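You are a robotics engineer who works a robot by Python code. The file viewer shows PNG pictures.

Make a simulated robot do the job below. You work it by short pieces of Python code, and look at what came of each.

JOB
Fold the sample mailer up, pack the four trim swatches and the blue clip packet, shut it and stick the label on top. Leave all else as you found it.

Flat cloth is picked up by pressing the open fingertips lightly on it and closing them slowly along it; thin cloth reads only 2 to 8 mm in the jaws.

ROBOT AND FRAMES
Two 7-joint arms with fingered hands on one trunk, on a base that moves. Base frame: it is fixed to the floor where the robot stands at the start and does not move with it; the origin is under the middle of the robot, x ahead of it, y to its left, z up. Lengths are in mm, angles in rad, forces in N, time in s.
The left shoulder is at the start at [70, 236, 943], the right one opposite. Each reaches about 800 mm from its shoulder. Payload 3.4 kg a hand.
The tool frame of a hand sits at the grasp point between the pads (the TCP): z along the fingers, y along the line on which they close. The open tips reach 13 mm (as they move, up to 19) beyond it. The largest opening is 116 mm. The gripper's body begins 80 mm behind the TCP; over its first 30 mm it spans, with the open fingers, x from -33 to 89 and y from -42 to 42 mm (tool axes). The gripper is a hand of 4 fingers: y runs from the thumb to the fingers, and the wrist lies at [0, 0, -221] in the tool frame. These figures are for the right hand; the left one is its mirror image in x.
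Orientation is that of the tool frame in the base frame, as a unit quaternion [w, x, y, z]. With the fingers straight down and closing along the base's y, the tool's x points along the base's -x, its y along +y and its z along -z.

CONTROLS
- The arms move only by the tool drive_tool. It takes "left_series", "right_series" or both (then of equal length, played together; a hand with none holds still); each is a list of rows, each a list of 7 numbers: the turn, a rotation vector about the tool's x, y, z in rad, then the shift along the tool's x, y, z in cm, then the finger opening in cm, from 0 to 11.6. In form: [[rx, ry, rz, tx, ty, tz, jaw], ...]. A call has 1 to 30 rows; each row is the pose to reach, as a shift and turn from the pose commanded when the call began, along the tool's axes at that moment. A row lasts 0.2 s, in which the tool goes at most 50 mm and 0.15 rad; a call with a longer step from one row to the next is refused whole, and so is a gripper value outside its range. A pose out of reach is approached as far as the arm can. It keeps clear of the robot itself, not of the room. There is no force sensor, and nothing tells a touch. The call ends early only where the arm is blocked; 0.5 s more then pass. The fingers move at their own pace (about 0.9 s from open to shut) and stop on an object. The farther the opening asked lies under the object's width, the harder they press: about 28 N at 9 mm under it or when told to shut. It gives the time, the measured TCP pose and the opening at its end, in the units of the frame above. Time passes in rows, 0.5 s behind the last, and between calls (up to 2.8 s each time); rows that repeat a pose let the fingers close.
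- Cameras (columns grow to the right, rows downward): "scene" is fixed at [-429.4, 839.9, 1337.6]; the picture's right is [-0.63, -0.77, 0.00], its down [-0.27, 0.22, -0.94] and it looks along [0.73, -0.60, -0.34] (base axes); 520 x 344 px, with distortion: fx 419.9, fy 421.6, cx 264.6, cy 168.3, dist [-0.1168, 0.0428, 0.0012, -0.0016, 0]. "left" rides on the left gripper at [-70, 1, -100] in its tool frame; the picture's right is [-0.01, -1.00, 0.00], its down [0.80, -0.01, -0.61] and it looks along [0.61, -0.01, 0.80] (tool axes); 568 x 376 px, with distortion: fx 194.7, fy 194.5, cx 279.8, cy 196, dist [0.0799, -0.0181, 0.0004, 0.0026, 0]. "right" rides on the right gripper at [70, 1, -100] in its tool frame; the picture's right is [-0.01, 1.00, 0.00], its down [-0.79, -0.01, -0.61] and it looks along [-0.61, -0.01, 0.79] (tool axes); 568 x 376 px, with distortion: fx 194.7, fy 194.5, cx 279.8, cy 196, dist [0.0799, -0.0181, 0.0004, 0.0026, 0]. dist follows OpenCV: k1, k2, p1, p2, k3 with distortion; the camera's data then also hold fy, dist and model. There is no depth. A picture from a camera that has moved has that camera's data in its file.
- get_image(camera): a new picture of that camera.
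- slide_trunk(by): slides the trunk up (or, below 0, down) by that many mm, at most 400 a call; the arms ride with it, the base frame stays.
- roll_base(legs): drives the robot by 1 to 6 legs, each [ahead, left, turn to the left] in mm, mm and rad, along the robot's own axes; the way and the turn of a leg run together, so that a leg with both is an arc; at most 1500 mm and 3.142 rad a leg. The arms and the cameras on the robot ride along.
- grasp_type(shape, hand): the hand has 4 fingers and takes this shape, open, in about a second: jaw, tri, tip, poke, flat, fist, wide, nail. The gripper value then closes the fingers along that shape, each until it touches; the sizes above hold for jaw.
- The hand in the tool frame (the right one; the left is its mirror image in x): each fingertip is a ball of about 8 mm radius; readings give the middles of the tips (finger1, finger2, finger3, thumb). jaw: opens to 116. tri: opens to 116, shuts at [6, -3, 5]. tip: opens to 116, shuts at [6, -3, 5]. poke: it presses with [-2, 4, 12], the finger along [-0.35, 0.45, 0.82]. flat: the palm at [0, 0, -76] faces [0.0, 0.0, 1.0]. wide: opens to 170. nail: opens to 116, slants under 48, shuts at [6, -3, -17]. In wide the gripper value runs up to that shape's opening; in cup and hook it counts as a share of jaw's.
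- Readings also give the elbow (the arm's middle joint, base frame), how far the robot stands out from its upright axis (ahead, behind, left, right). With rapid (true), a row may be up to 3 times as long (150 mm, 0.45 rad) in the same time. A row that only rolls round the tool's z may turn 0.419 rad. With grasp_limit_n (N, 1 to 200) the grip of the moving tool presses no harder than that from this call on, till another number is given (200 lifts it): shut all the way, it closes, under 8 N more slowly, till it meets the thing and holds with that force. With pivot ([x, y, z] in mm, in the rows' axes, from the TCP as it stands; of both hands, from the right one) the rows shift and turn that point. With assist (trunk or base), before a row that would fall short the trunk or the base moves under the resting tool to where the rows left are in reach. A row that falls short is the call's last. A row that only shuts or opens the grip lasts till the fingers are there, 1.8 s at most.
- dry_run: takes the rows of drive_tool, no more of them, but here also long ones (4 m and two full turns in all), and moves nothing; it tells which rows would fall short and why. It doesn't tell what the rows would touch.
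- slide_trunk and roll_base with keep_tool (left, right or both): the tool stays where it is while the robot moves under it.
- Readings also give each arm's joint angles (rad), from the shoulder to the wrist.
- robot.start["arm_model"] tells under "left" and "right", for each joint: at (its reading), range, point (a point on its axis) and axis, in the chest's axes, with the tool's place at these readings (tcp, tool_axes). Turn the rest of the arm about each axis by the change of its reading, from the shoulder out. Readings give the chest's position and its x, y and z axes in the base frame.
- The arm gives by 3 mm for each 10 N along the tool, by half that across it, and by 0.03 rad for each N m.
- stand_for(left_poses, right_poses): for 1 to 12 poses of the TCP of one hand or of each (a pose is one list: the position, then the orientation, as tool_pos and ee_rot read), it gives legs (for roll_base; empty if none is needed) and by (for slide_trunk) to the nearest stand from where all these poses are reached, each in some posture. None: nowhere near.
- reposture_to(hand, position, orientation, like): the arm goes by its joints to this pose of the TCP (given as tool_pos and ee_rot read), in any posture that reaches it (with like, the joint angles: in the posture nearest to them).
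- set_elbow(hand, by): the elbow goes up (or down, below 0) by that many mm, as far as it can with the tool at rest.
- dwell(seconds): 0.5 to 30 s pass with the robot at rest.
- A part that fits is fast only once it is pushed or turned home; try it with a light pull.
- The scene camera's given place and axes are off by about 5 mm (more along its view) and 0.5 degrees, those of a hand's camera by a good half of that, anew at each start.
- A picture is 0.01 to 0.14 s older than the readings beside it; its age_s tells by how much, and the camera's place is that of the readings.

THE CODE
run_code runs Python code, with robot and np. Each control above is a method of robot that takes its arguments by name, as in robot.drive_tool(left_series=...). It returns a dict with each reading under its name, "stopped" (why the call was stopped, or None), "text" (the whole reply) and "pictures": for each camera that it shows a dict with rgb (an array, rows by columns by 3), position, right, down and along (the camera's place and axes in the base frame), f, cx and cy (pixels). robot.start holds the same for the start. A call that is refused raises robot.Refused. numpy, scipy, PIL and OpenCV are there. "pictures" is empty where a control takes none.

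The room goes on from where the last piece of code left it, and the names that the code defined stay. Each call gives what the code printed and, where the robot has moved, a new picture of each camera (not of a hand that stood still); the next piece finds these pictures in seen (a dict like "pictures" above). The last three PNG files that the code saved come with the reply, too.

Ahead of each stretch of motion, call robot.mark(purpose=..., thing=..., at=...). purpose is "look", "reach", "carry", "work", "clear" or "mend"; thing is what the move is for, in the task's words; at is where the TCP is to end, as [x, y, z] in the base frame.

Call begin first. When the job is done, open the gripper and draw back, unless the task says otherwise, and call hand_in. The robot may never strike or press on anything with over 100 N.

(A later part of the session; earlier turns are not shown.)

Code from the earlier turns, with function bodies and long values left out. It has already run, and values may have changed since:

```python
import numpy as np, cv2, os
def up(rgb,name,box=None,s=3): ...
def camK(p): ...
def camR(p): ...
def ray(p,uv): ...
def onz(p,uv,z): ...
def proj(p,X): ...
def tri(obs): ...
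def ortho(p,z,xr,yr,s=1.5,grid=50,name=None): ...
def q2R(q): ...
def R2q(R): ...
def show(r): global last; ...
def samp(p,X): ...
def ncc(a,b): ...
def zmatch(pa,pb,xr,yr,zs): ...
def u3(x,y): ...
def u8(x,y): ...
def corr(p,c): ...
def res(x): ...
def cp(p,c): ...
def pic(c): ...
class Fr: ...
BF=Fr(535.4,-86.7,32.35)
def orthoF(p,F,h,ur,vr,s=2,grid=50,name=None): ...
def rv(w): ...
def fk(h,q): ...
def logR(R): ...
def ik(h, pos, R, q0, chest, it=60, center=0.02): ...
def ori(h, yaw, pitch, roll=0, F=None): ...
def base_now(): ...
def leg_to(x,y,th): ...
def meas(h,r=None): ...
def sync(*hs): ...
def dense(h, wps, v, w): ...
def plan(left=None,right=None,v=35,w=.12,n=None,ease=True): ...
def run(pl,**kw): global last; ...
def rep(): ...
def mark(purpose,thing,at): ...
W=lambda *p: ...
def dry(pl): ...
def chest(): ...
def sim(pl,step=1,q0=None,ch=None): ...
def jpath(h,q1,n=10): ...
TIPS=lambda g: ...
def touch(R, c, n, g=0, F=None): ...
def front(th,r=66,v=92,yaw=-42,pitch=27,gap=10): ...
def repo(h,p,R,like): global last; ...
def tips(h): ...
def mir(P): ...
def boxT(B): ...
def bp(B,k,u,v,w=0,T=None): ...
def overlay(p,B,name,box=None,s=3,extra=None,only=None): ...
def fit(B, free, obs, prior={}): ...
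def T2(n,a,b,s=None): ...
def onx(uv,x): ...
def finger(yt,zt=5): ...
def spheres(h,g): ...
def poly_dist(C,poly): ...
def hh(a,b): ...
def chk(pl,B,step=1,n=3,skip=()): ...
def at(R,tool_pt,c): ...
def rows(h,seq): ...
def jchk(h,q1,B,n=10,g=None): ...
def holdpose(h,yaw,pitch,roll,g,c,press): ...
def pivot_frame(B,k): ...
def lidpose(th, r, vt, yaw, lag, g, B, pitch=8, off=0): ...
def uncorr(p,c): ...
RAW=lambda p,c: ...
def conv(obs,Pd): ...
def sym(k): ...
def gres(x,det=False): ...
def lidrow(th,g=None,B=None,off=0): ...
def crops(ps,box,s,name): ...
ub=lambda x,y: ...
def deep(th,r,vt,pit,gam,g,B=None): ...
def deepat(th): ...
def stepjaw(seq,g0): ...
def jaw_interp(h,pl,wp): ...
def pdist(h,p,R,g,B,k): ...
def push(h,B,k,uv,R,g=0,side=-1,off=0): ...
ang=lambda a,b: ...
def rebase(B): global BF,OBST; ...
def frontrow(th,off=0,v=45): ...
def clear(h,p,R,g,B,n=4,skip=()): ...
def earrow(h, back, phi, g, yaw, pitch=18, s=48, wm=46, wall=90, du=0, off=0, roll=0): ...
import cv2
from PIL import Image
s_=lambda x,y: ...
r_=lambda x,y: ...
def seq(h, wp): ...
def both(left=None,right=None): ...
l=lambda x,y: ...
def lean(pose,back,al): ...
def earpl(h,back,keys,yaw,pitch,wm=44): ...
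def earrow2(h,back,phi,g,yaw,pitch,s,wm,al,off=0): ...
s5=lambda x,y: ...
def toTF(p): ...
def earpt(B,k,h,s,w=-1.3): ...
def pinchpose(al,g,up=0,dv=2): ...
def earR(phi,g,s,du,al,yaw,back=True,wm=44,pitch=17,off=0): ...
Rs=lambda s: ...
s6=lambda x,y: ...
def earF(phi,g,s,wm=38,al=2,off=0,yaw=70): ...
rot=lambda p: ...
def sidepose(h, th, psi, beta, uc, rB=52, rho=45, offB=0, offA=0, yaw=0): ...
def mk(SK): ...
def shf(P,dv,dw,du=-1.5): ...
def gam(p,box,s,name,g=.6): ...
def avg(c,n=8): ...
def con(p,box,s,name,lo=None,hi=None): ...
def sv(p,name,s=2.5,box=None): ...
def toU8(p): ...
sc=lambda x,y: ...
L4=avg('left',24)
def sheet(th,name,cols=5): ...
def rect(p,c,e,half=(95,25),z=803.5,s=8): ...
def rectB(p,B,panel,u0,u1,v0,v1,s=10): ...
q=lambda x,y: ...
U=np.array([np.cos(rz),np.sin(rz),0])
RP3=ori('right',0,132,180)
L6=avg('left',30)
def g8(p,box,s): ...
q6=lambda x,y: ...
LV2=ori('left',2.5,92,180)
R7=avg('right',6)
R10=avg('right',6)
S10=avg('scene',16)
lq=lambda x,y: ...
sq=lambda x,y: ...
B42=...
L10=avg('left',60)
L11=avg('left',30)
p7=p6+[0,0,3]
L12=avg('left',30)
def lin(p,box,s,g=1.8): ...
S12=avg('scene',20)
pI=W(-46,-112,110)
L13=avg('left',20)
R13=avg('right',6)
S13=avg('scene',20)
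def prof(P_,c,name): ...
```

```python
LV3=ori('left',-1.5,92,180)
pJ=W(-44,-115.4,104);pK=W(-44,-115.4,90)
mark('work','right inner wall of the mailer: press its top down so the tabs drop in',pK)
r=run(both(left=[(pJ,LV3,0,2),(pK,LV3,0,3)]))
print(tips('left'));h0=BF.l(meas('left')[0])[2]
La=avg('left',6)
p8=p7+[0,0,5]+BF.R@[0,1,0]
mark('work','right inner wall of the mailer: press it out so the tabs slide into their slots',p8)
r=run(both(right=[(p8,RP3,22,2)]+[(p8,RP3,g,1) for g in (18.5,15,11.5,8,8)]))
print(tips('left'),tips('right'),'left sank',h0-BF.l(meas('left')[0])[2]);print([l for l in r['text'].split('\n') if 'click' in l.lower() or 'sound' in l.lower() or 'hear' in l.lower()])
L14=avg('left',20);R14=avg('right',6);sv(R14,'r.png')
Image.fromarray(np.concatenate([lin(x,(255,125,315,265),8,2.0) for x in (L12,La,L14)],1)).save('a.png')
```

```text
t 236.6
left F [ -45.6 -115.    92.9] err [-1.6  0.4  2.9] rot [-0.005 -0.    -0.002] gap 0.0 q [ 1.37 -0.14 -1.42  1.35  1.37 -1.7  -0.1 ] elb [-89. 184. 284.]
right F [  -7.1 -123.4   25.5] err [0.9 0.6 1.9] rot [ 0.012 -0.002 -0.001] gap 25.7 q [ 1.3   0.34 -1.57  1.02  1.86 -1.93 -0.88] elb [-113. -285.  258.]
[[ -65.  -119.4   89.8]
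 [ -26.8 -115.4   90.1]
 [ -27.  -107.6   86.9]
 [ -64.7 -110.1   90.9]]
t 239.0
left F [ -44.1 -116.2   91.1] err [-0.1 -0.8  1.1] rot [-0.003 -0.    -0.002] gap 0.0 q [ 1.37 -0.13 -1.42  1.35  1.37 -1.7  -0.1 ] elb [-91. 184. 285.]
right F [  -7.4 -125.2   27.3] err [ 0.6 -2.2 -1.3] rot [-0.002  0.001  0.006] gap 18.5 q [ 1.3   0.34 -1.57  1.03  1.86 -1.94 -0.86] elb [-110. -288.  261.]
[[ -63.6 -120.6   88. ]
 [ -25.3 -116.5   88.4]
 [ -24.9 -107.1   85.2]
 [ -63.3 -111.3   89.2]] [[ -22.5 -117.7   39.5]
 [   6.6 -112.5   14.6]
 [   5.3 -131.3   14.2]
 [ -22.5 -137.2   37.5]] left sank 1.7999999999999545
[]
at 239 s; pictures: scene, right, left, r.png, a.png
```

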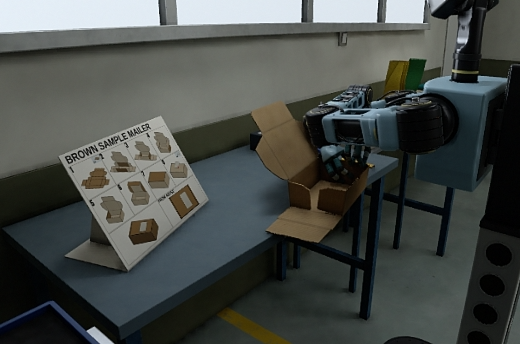

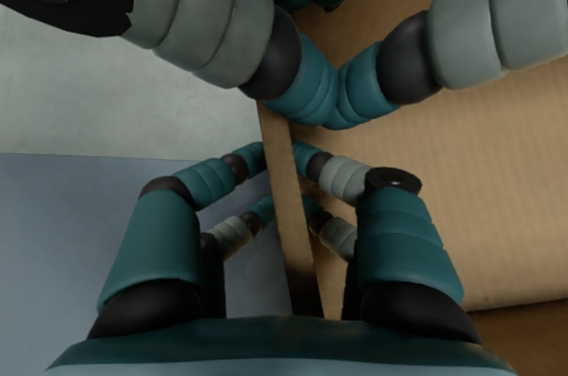

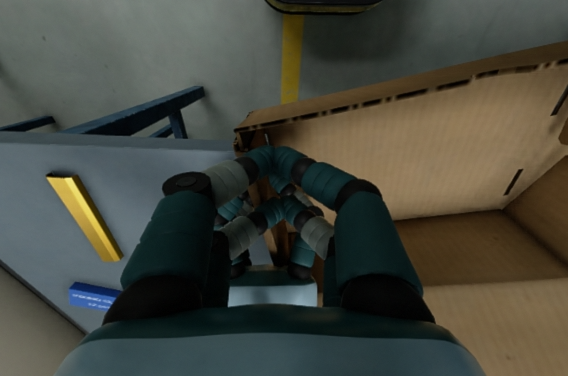

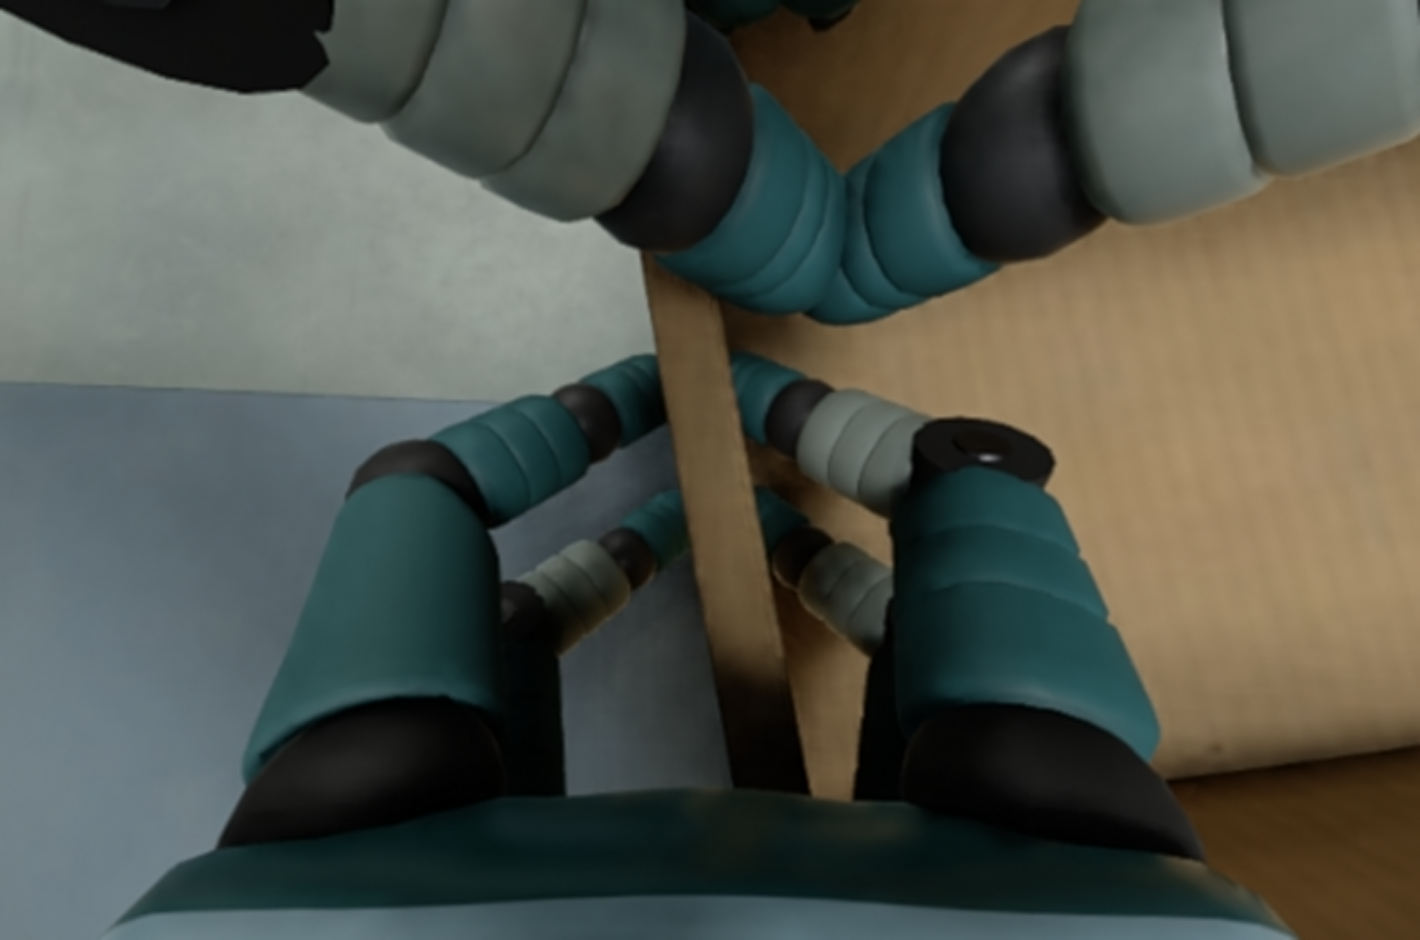

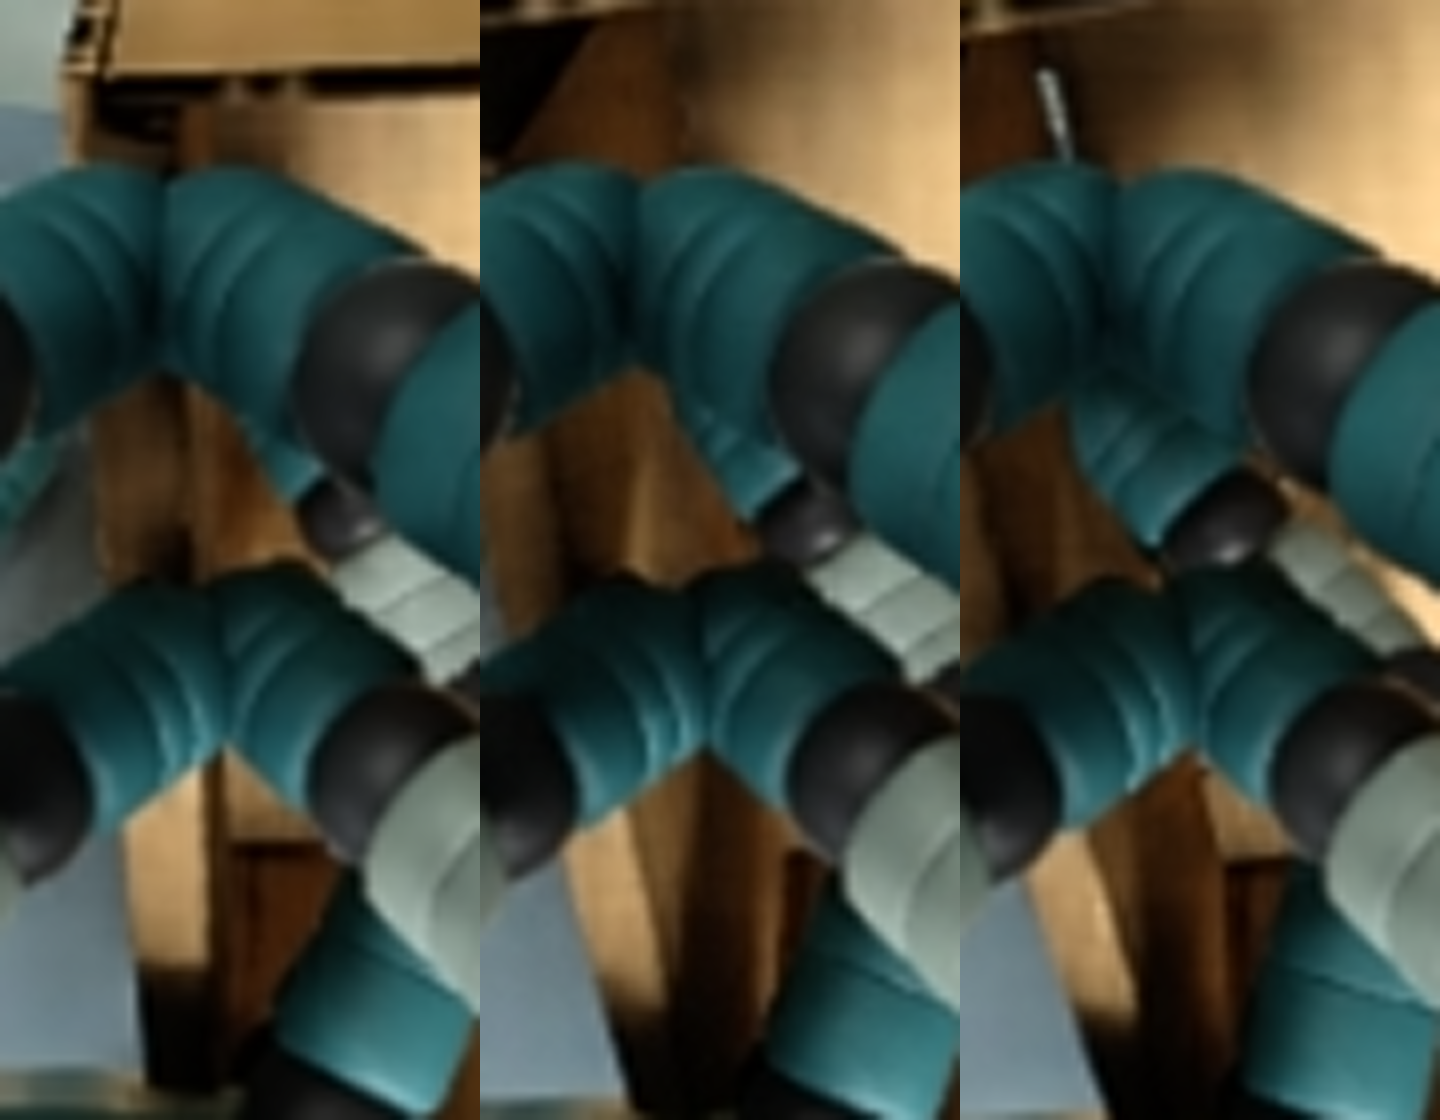

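```python
L14=avg('left',50);S14=avg('scene',12)
Image.fromarray(lin(L14,(225,115,295,165),16,3.0)).save('a.png');sv(L14,'l.png');con(S14,(255,130,385,260),8,'s.png')
```

```text
at 239 s; pictures: a.png, l.png, s.png
```

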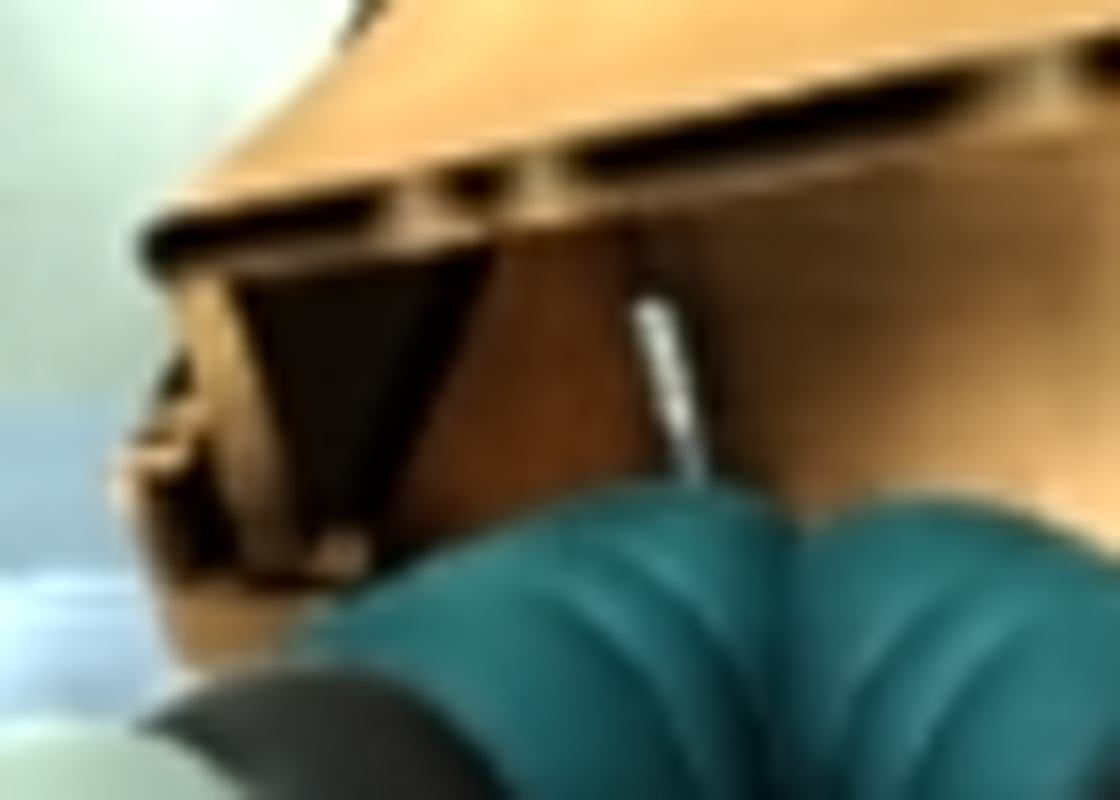

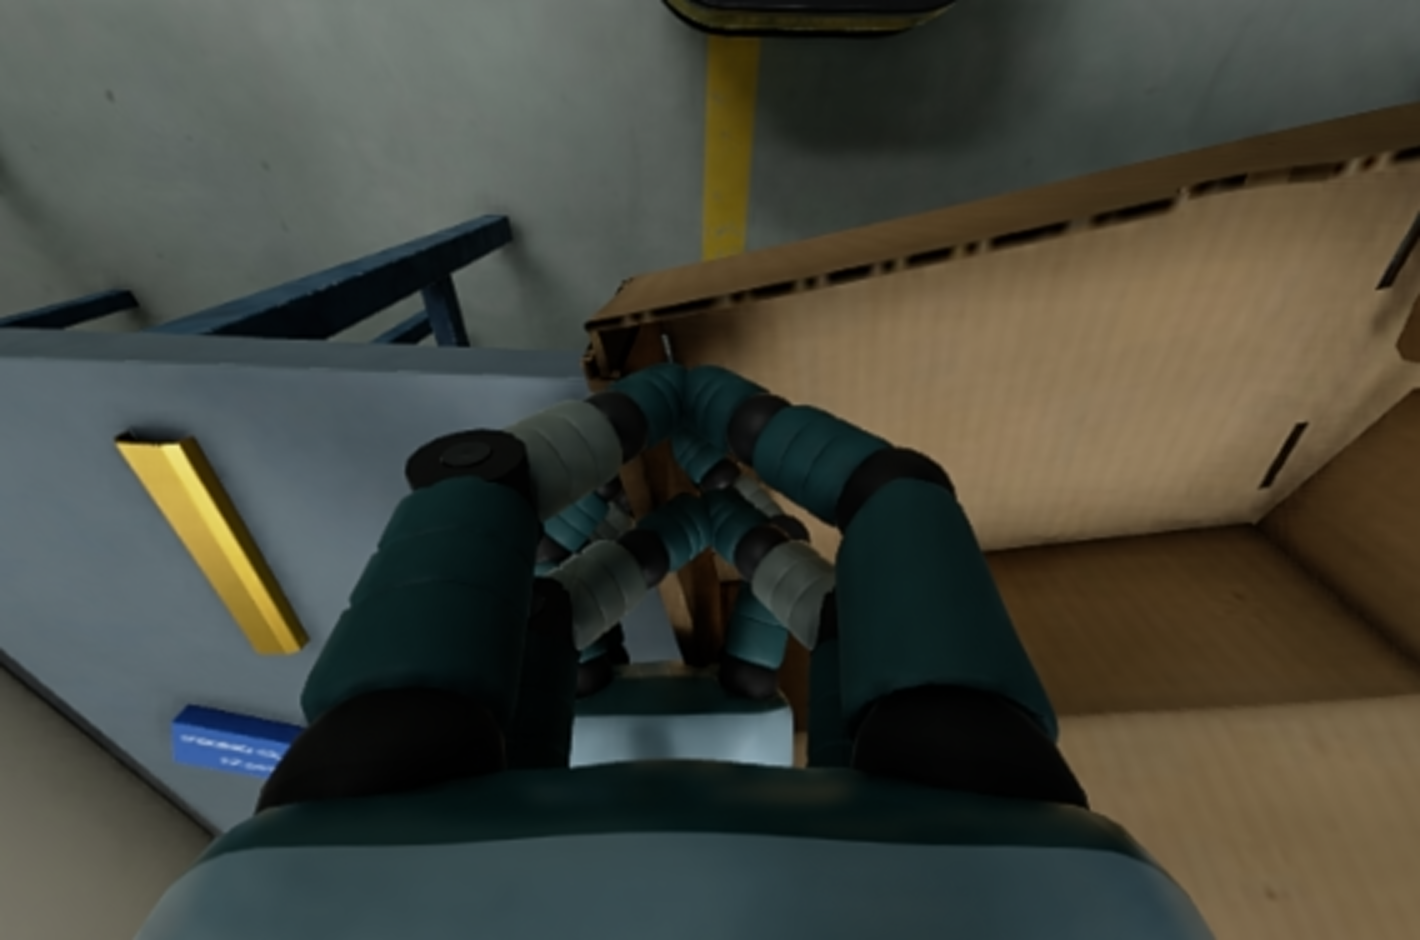

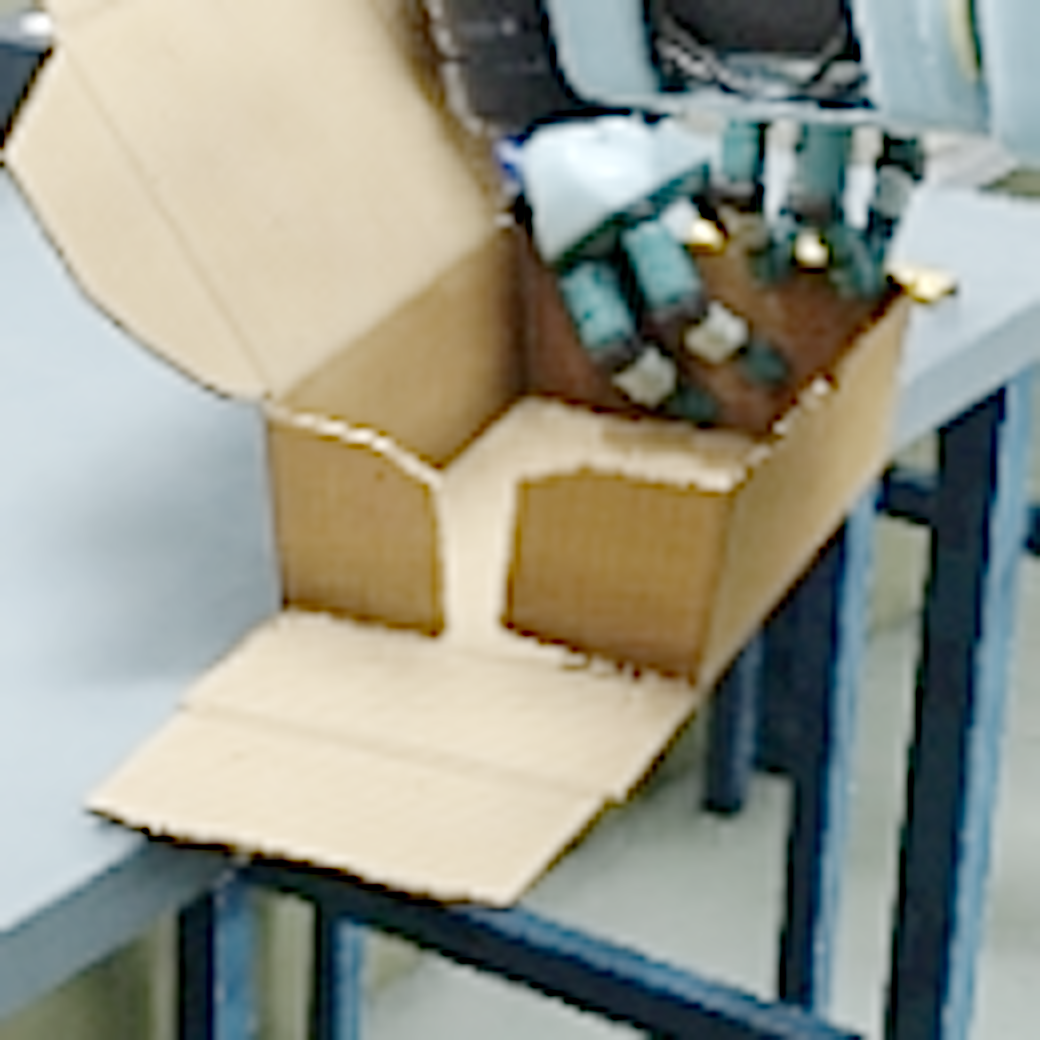

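```python
LV4=ori('left',7,92,180)
pL=W(-44,-121,110)
mark('mend','right wall of the mailer: lift the slipped fingertips back over its top',pL)
r=run(both(left=[(W(-44,-114,103),LV3,0,2),(pL,LV4,0,2)]))
print(tips('left'),tips('right'))
L15=avg('left',20);R15=avg('right',6);S15=avg('scene',8);sv(R15,'r.png');sv(L15,'l.png');con(S15,(255,130,385,260),8,'s.png')
```

```text
t 241.4
left F [ -45.4 -120.5  111.6] err [-1.4  0.5  1.6] rot [ 0.    -0.     0.001] gap 0.0 q [ 1.42 -0.16 -1.41  1.34  1.42 -1.71  0.06] elb [-91. 179. 294.]
right F [  -8.3 -124.2   28.2] err [-0.3 -1.2 -0.4] rot [-0.005  0.003  0.003] gap 18.5 q [ 1.32  0.34 -1.61  1.03  1.88 -1.93 -0.87] elb [-111. -284.  265.]
[[ -64.  -127.7  108.5]
 [ -26.8 -118.   108.8]
 [ -27.4 -110.3  105.5]
 [ -65.1 -118.5  109.7]] [[ -23.3 -116.6   40.4]
 [   5.7 -111.5   15.4]
 [   5.2 -130.7   15.3]
 [ -22.1 -135.3   39.4]]
at 241 s; pictures: scene, left, r.png, l.png, s.png
```

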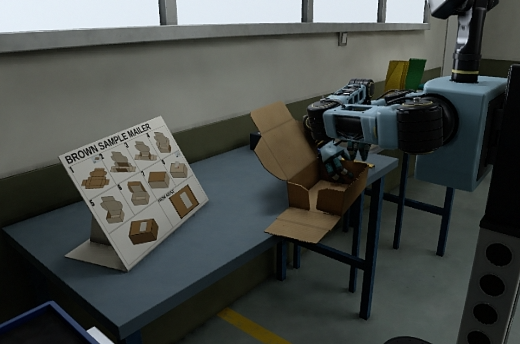

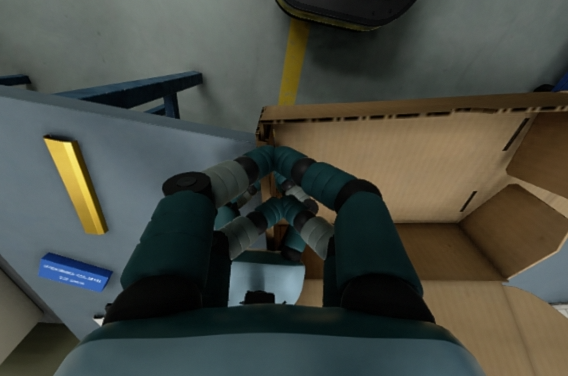

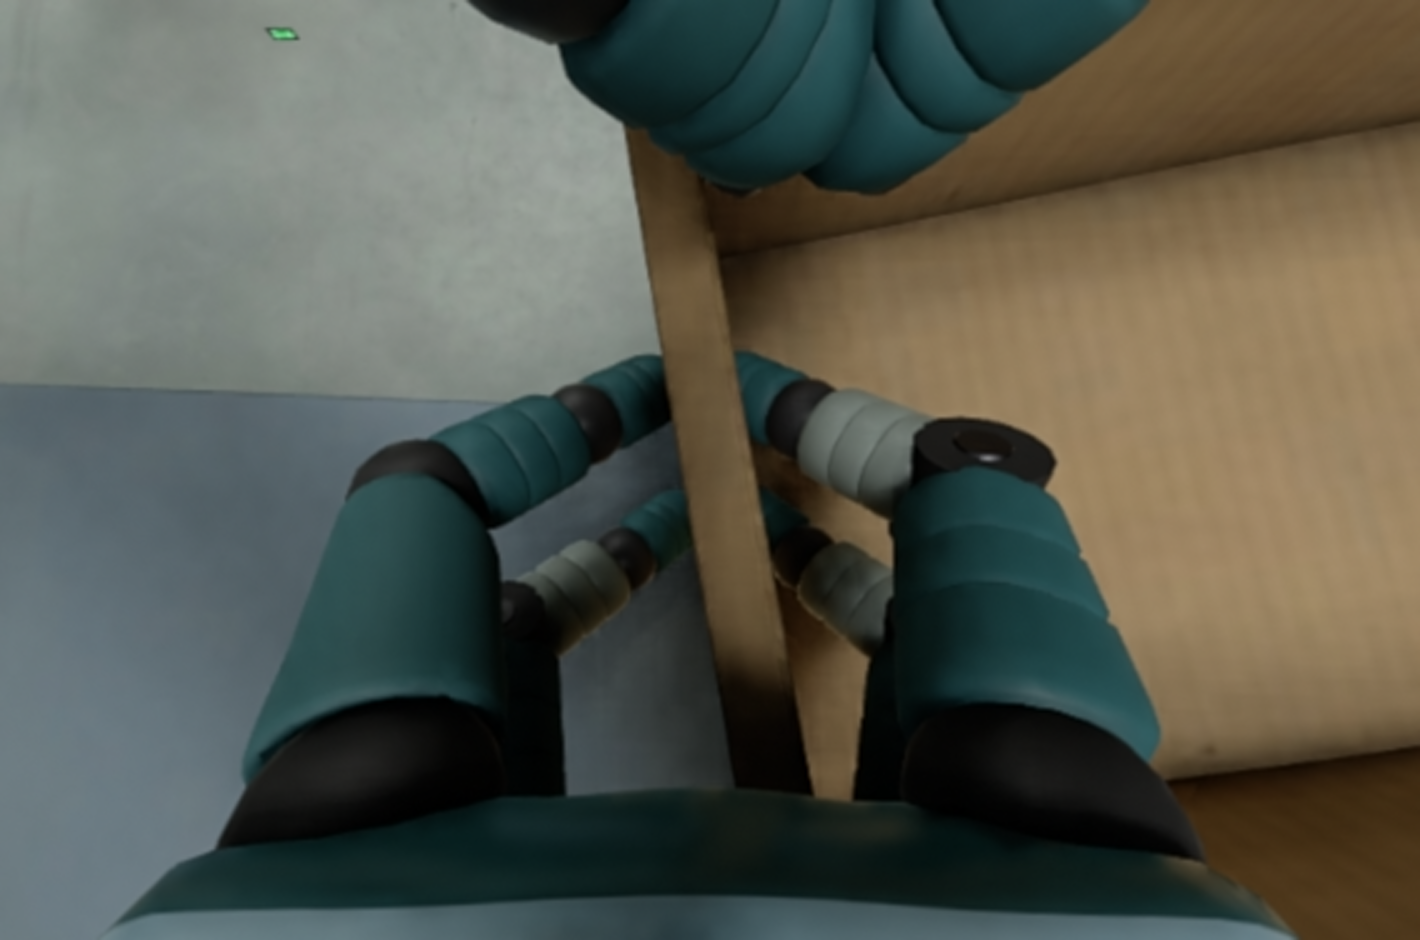

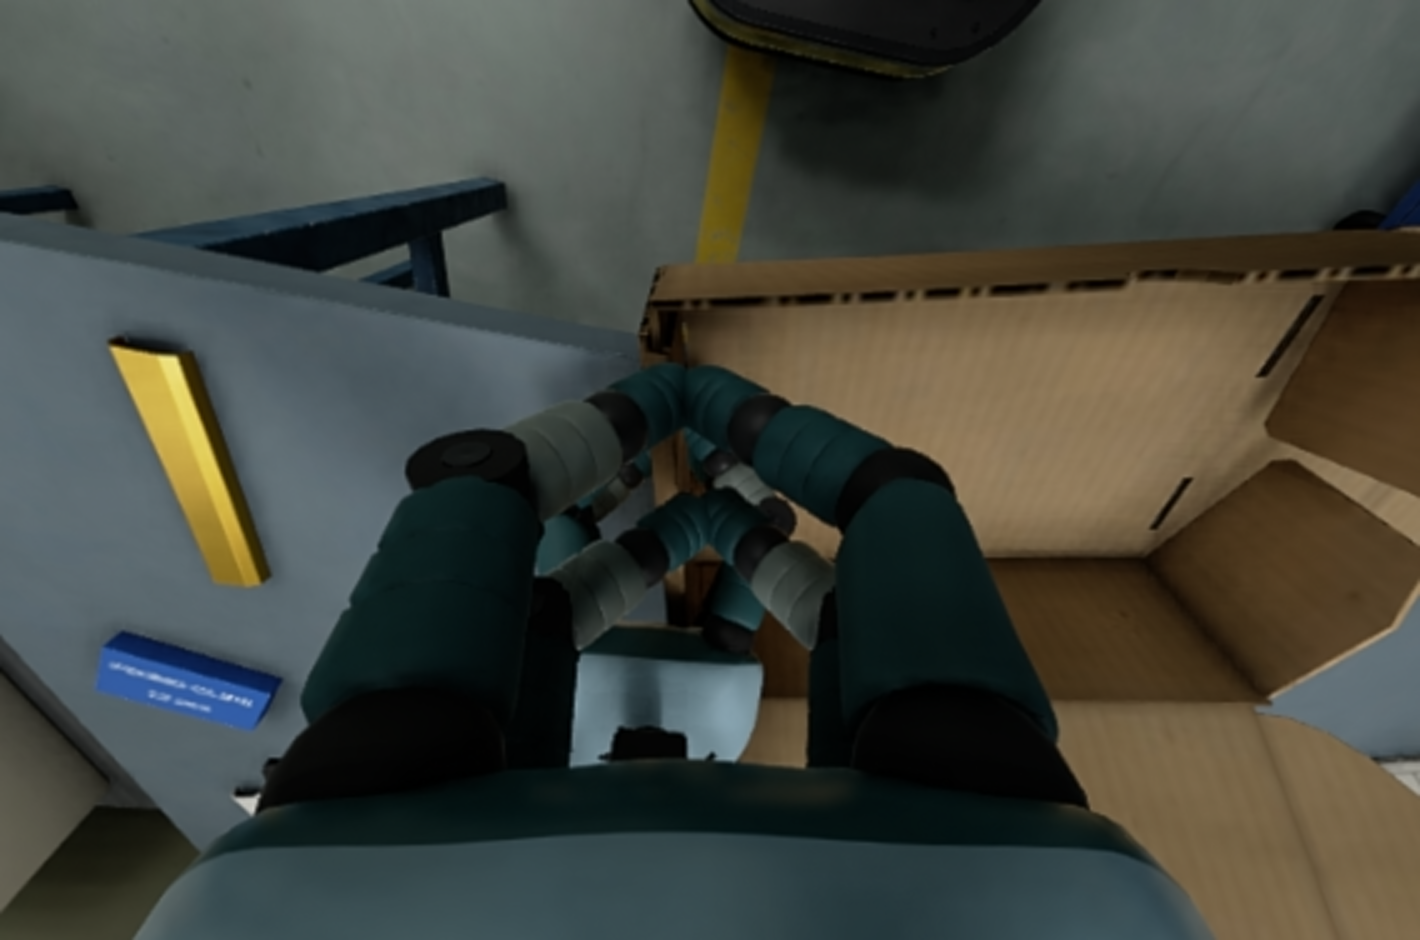

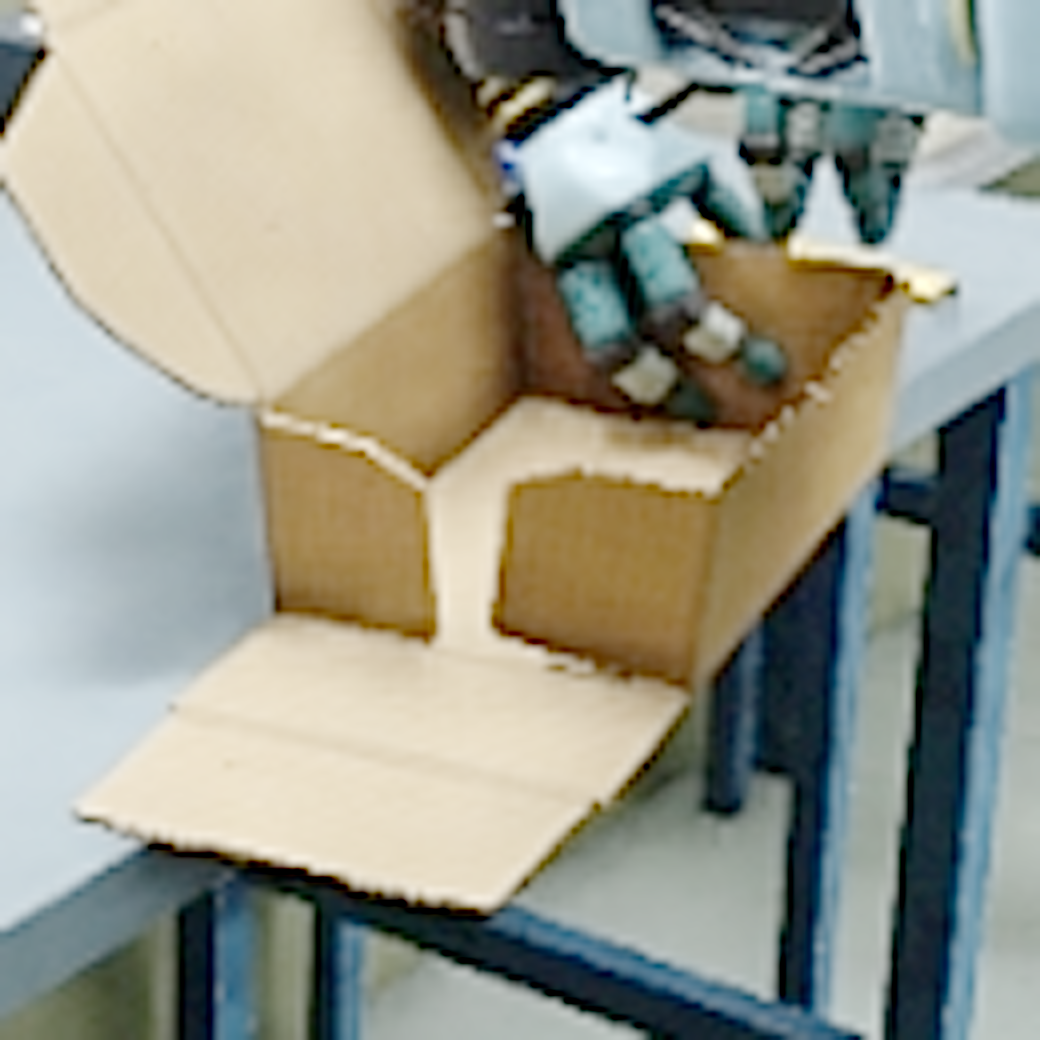

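```python
s8=lambda x,y:np.array([(x+.5)/8-.5+255,(y+.5)/8-.5+130])
obs=[(L15,('base',60.6,122.3),r_(1150,528)),(L15,('base',26.6,122.3),r_(1186,478)),(L15,('base',-26.6,122.3),r_(1256,377)),(L15,('base',-60.6,122.3),r_(1313,296)),(L15,('base',80.7,126),r_(1146,557)),
(L15,('back',164,127),r_(1273,703)),(L15,('eBL',84,201),r_(1274,461)),(L15,('eBL',88,205),r_(1296,460)),(L15,('eFL',-84,201),r_(1266,424)),(L15,('eBL',158,180),r_(1396,628)),
(L15,('front',-163,-10),r_(1128,280)),(L15,('front',-163,-127),r_(652,304)),(L15,('sideR',-83,-131),r_(660,267)),(L15,('sideR',-83,-214),r_(645,335)),
(S15,('inL',76,302),s8(76,812)),(S15,('inL',-76,302),s8(497,905)),(S15,('sideL',-83,131),s8(692,690)),(S15,('sideL',83,131),s8(275,612)),(S15,('front',-163,127),s8(718,492)),(S15,('back',164,127),s8(260,412)),
(S15,('eBL',146,205),s8(428,485)),(S15,('eFL',-146,205),s8(510,485)),(S15,('eBL',88,205),s8(437,632)),(S15,('eFL',-88,205),s8(495,625)),(S15,('lid',324,119),s8(42,48)),(S15,('dustL',293,194),s8(0,160)),(S15,('base',80.7,-122.5),s8(524,397))]
B43=fit(dict(B42,rz=11,x=-22,lid=-25),['x','y','z','rx','ry','rz','sideL','sideR','front','back','eFL','eBL','lid'],obs,dict(z=6))
overlay(toU8(L15),B43,'l.png',s=2.5);overlay(toU8(R15),B43,'r.png',s=2.5)
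print([BF.l(onz(R15,r_(*q_),802+90)).round(1) for q_ in [(712,230),(752,450),(790,680)]],[BF.l(onz(R15,r_(*q_),802+87)).round(1) for q_ in [(642,230),(680,450),(717,680)]])
Image.fromarray(lin(L15,(245,100,295,160),16,3.0)).save('a.png')
```

```text
{'x': -10.4, 'y': 6.6, 'z': 5.7, 'rx': -0.1, 'ry': 0.2, 'rz': 9.7, 'sideL': -0.0, 'sideR': 90.4, 'front': 83.4, 'back': 83.5, 'eFL': 87.4, 'eBL': 74.2, 'lid': -29.8} res [1.  0.1 0.4 1.3 2.7 0.3 1.5 0.6 0.6 0.6 0.2 0.4 0.9 0.1 0.8 0.7 1.1 0.9 0.9 0.9 0.3 0.9 0.1 0.7 2.2 2.1 1.1]
[array([ -29.8, -122.9,   90. ]), array([  -4.4, -118.6,   90. ]), array([  20.7, -114.9,   90. ])] [array([ -31.8, -131.4,   87. ]), array([  -4.9, -126.9,   87. ]), array([  21.7, -122.7,   87. ])]
at 241 s; pictures: l.png, r.png, a.png
```

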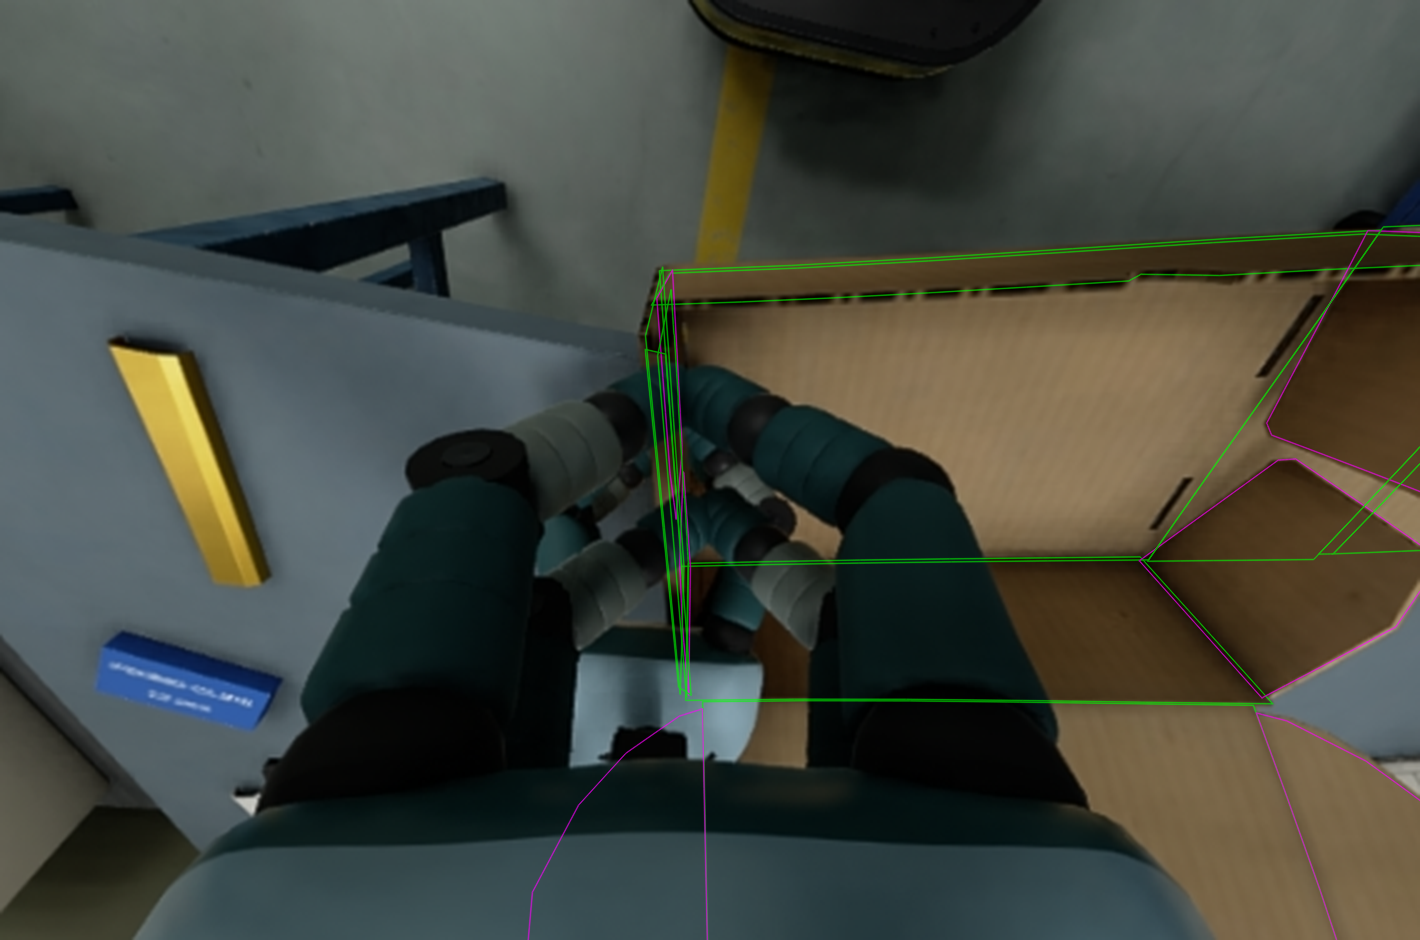

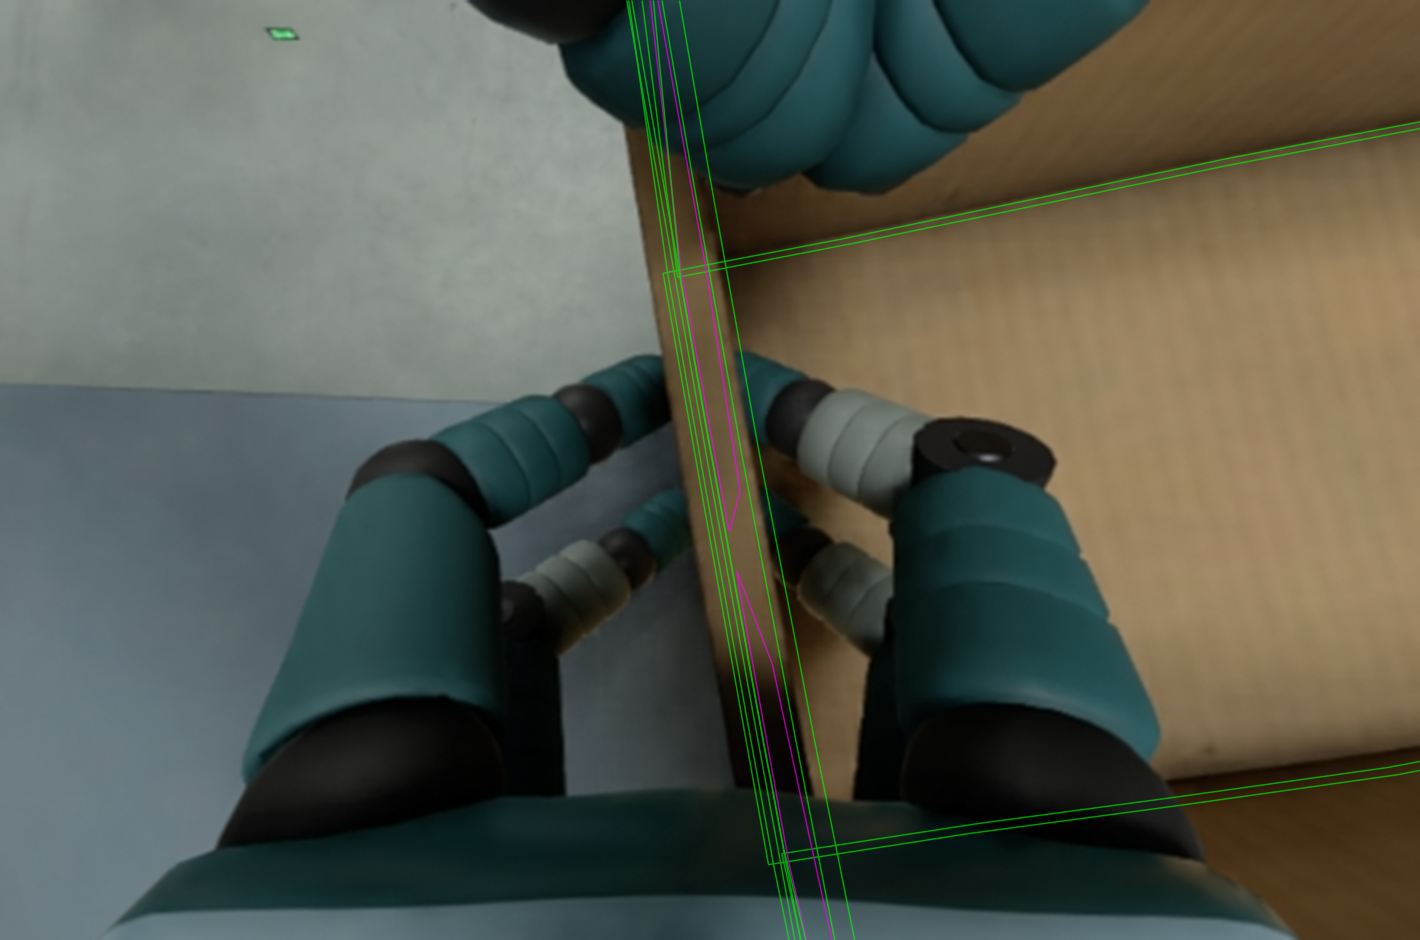

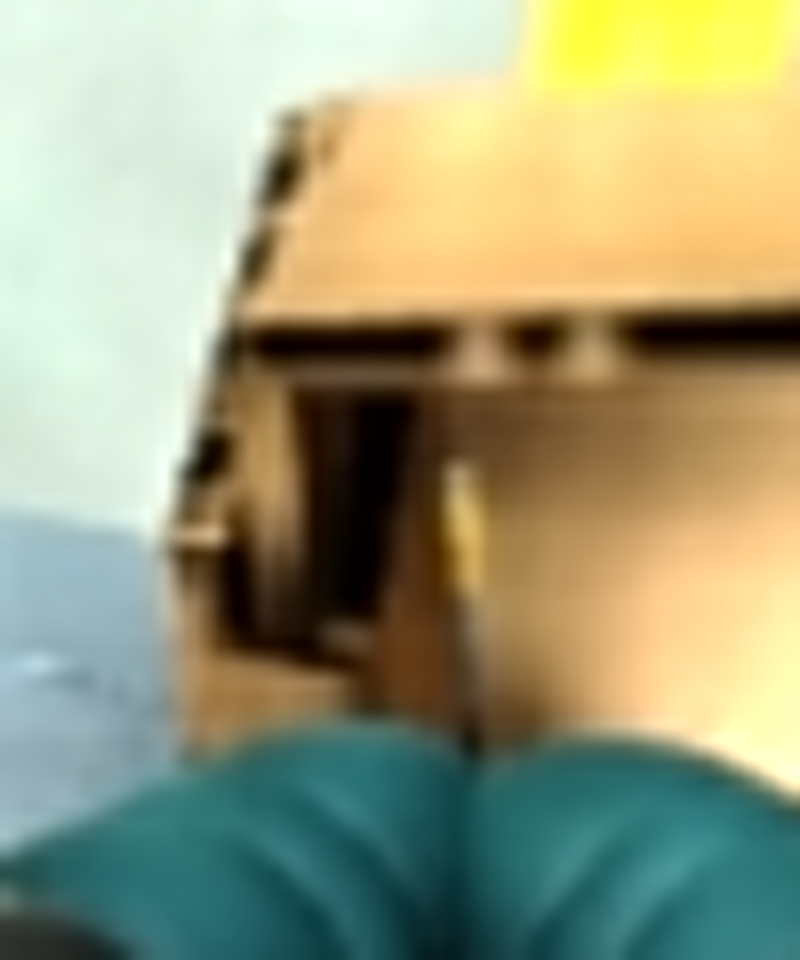

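```python
LV5=ori('left',2,92,180)
p9=p8-[0,0,3.5];pM=W(-41,-126.4,106);pN=W(-41,-126.4,99)
mark('reach','top of the right wall of the mailer',pN)
r=run(both(left=[(pM,LV5,0,2),(pN,LV5,0,2)],right=[(p9,RP3,8,2)]))
print(tips('left'),tips('right'))
L16=avg('left',10);R16=avg('right',6);sv(R16,'r.png');Image.fromarray(lin(L16,(235,100,335,280),6,2.0)).save('a.png')
```

```text
t 242.7
left F [ -43.2 -127.5  100.4] err [-2.2 -1.1  1.4] rot [-0.002 -0.002 -0.001] gap 0.0 q [ 1.41 -0.18 -1.43  1.29  1.4  -1.69 -0.05] elb [-90. 175. 292.]
right F [  -8.1 -124.4   26.4] err [-0.1 -1.4  1.3] rot [-0.001 -0.009  0.001] gap 18.5 q [ 1.32  0.34 -1.61  1.03  1.88 -1.92 -0.87] elb [-110. -286.  265.]
[[ -62.3 -133.1   97.2]
 [ -24.4 -126.7   97.7]
 [ -24.3 -119.    94.4]
 [ -62.6 -123.8   98.4]] [[ -23.3 -116.8   38.4]
 [   6.1 -111.6   13.8]
 [   6.4 -129.9   14.3]
 [ -22.  -135.5   37.4]]
at 243 s; pictures: scene, left, r.png, a.png
```

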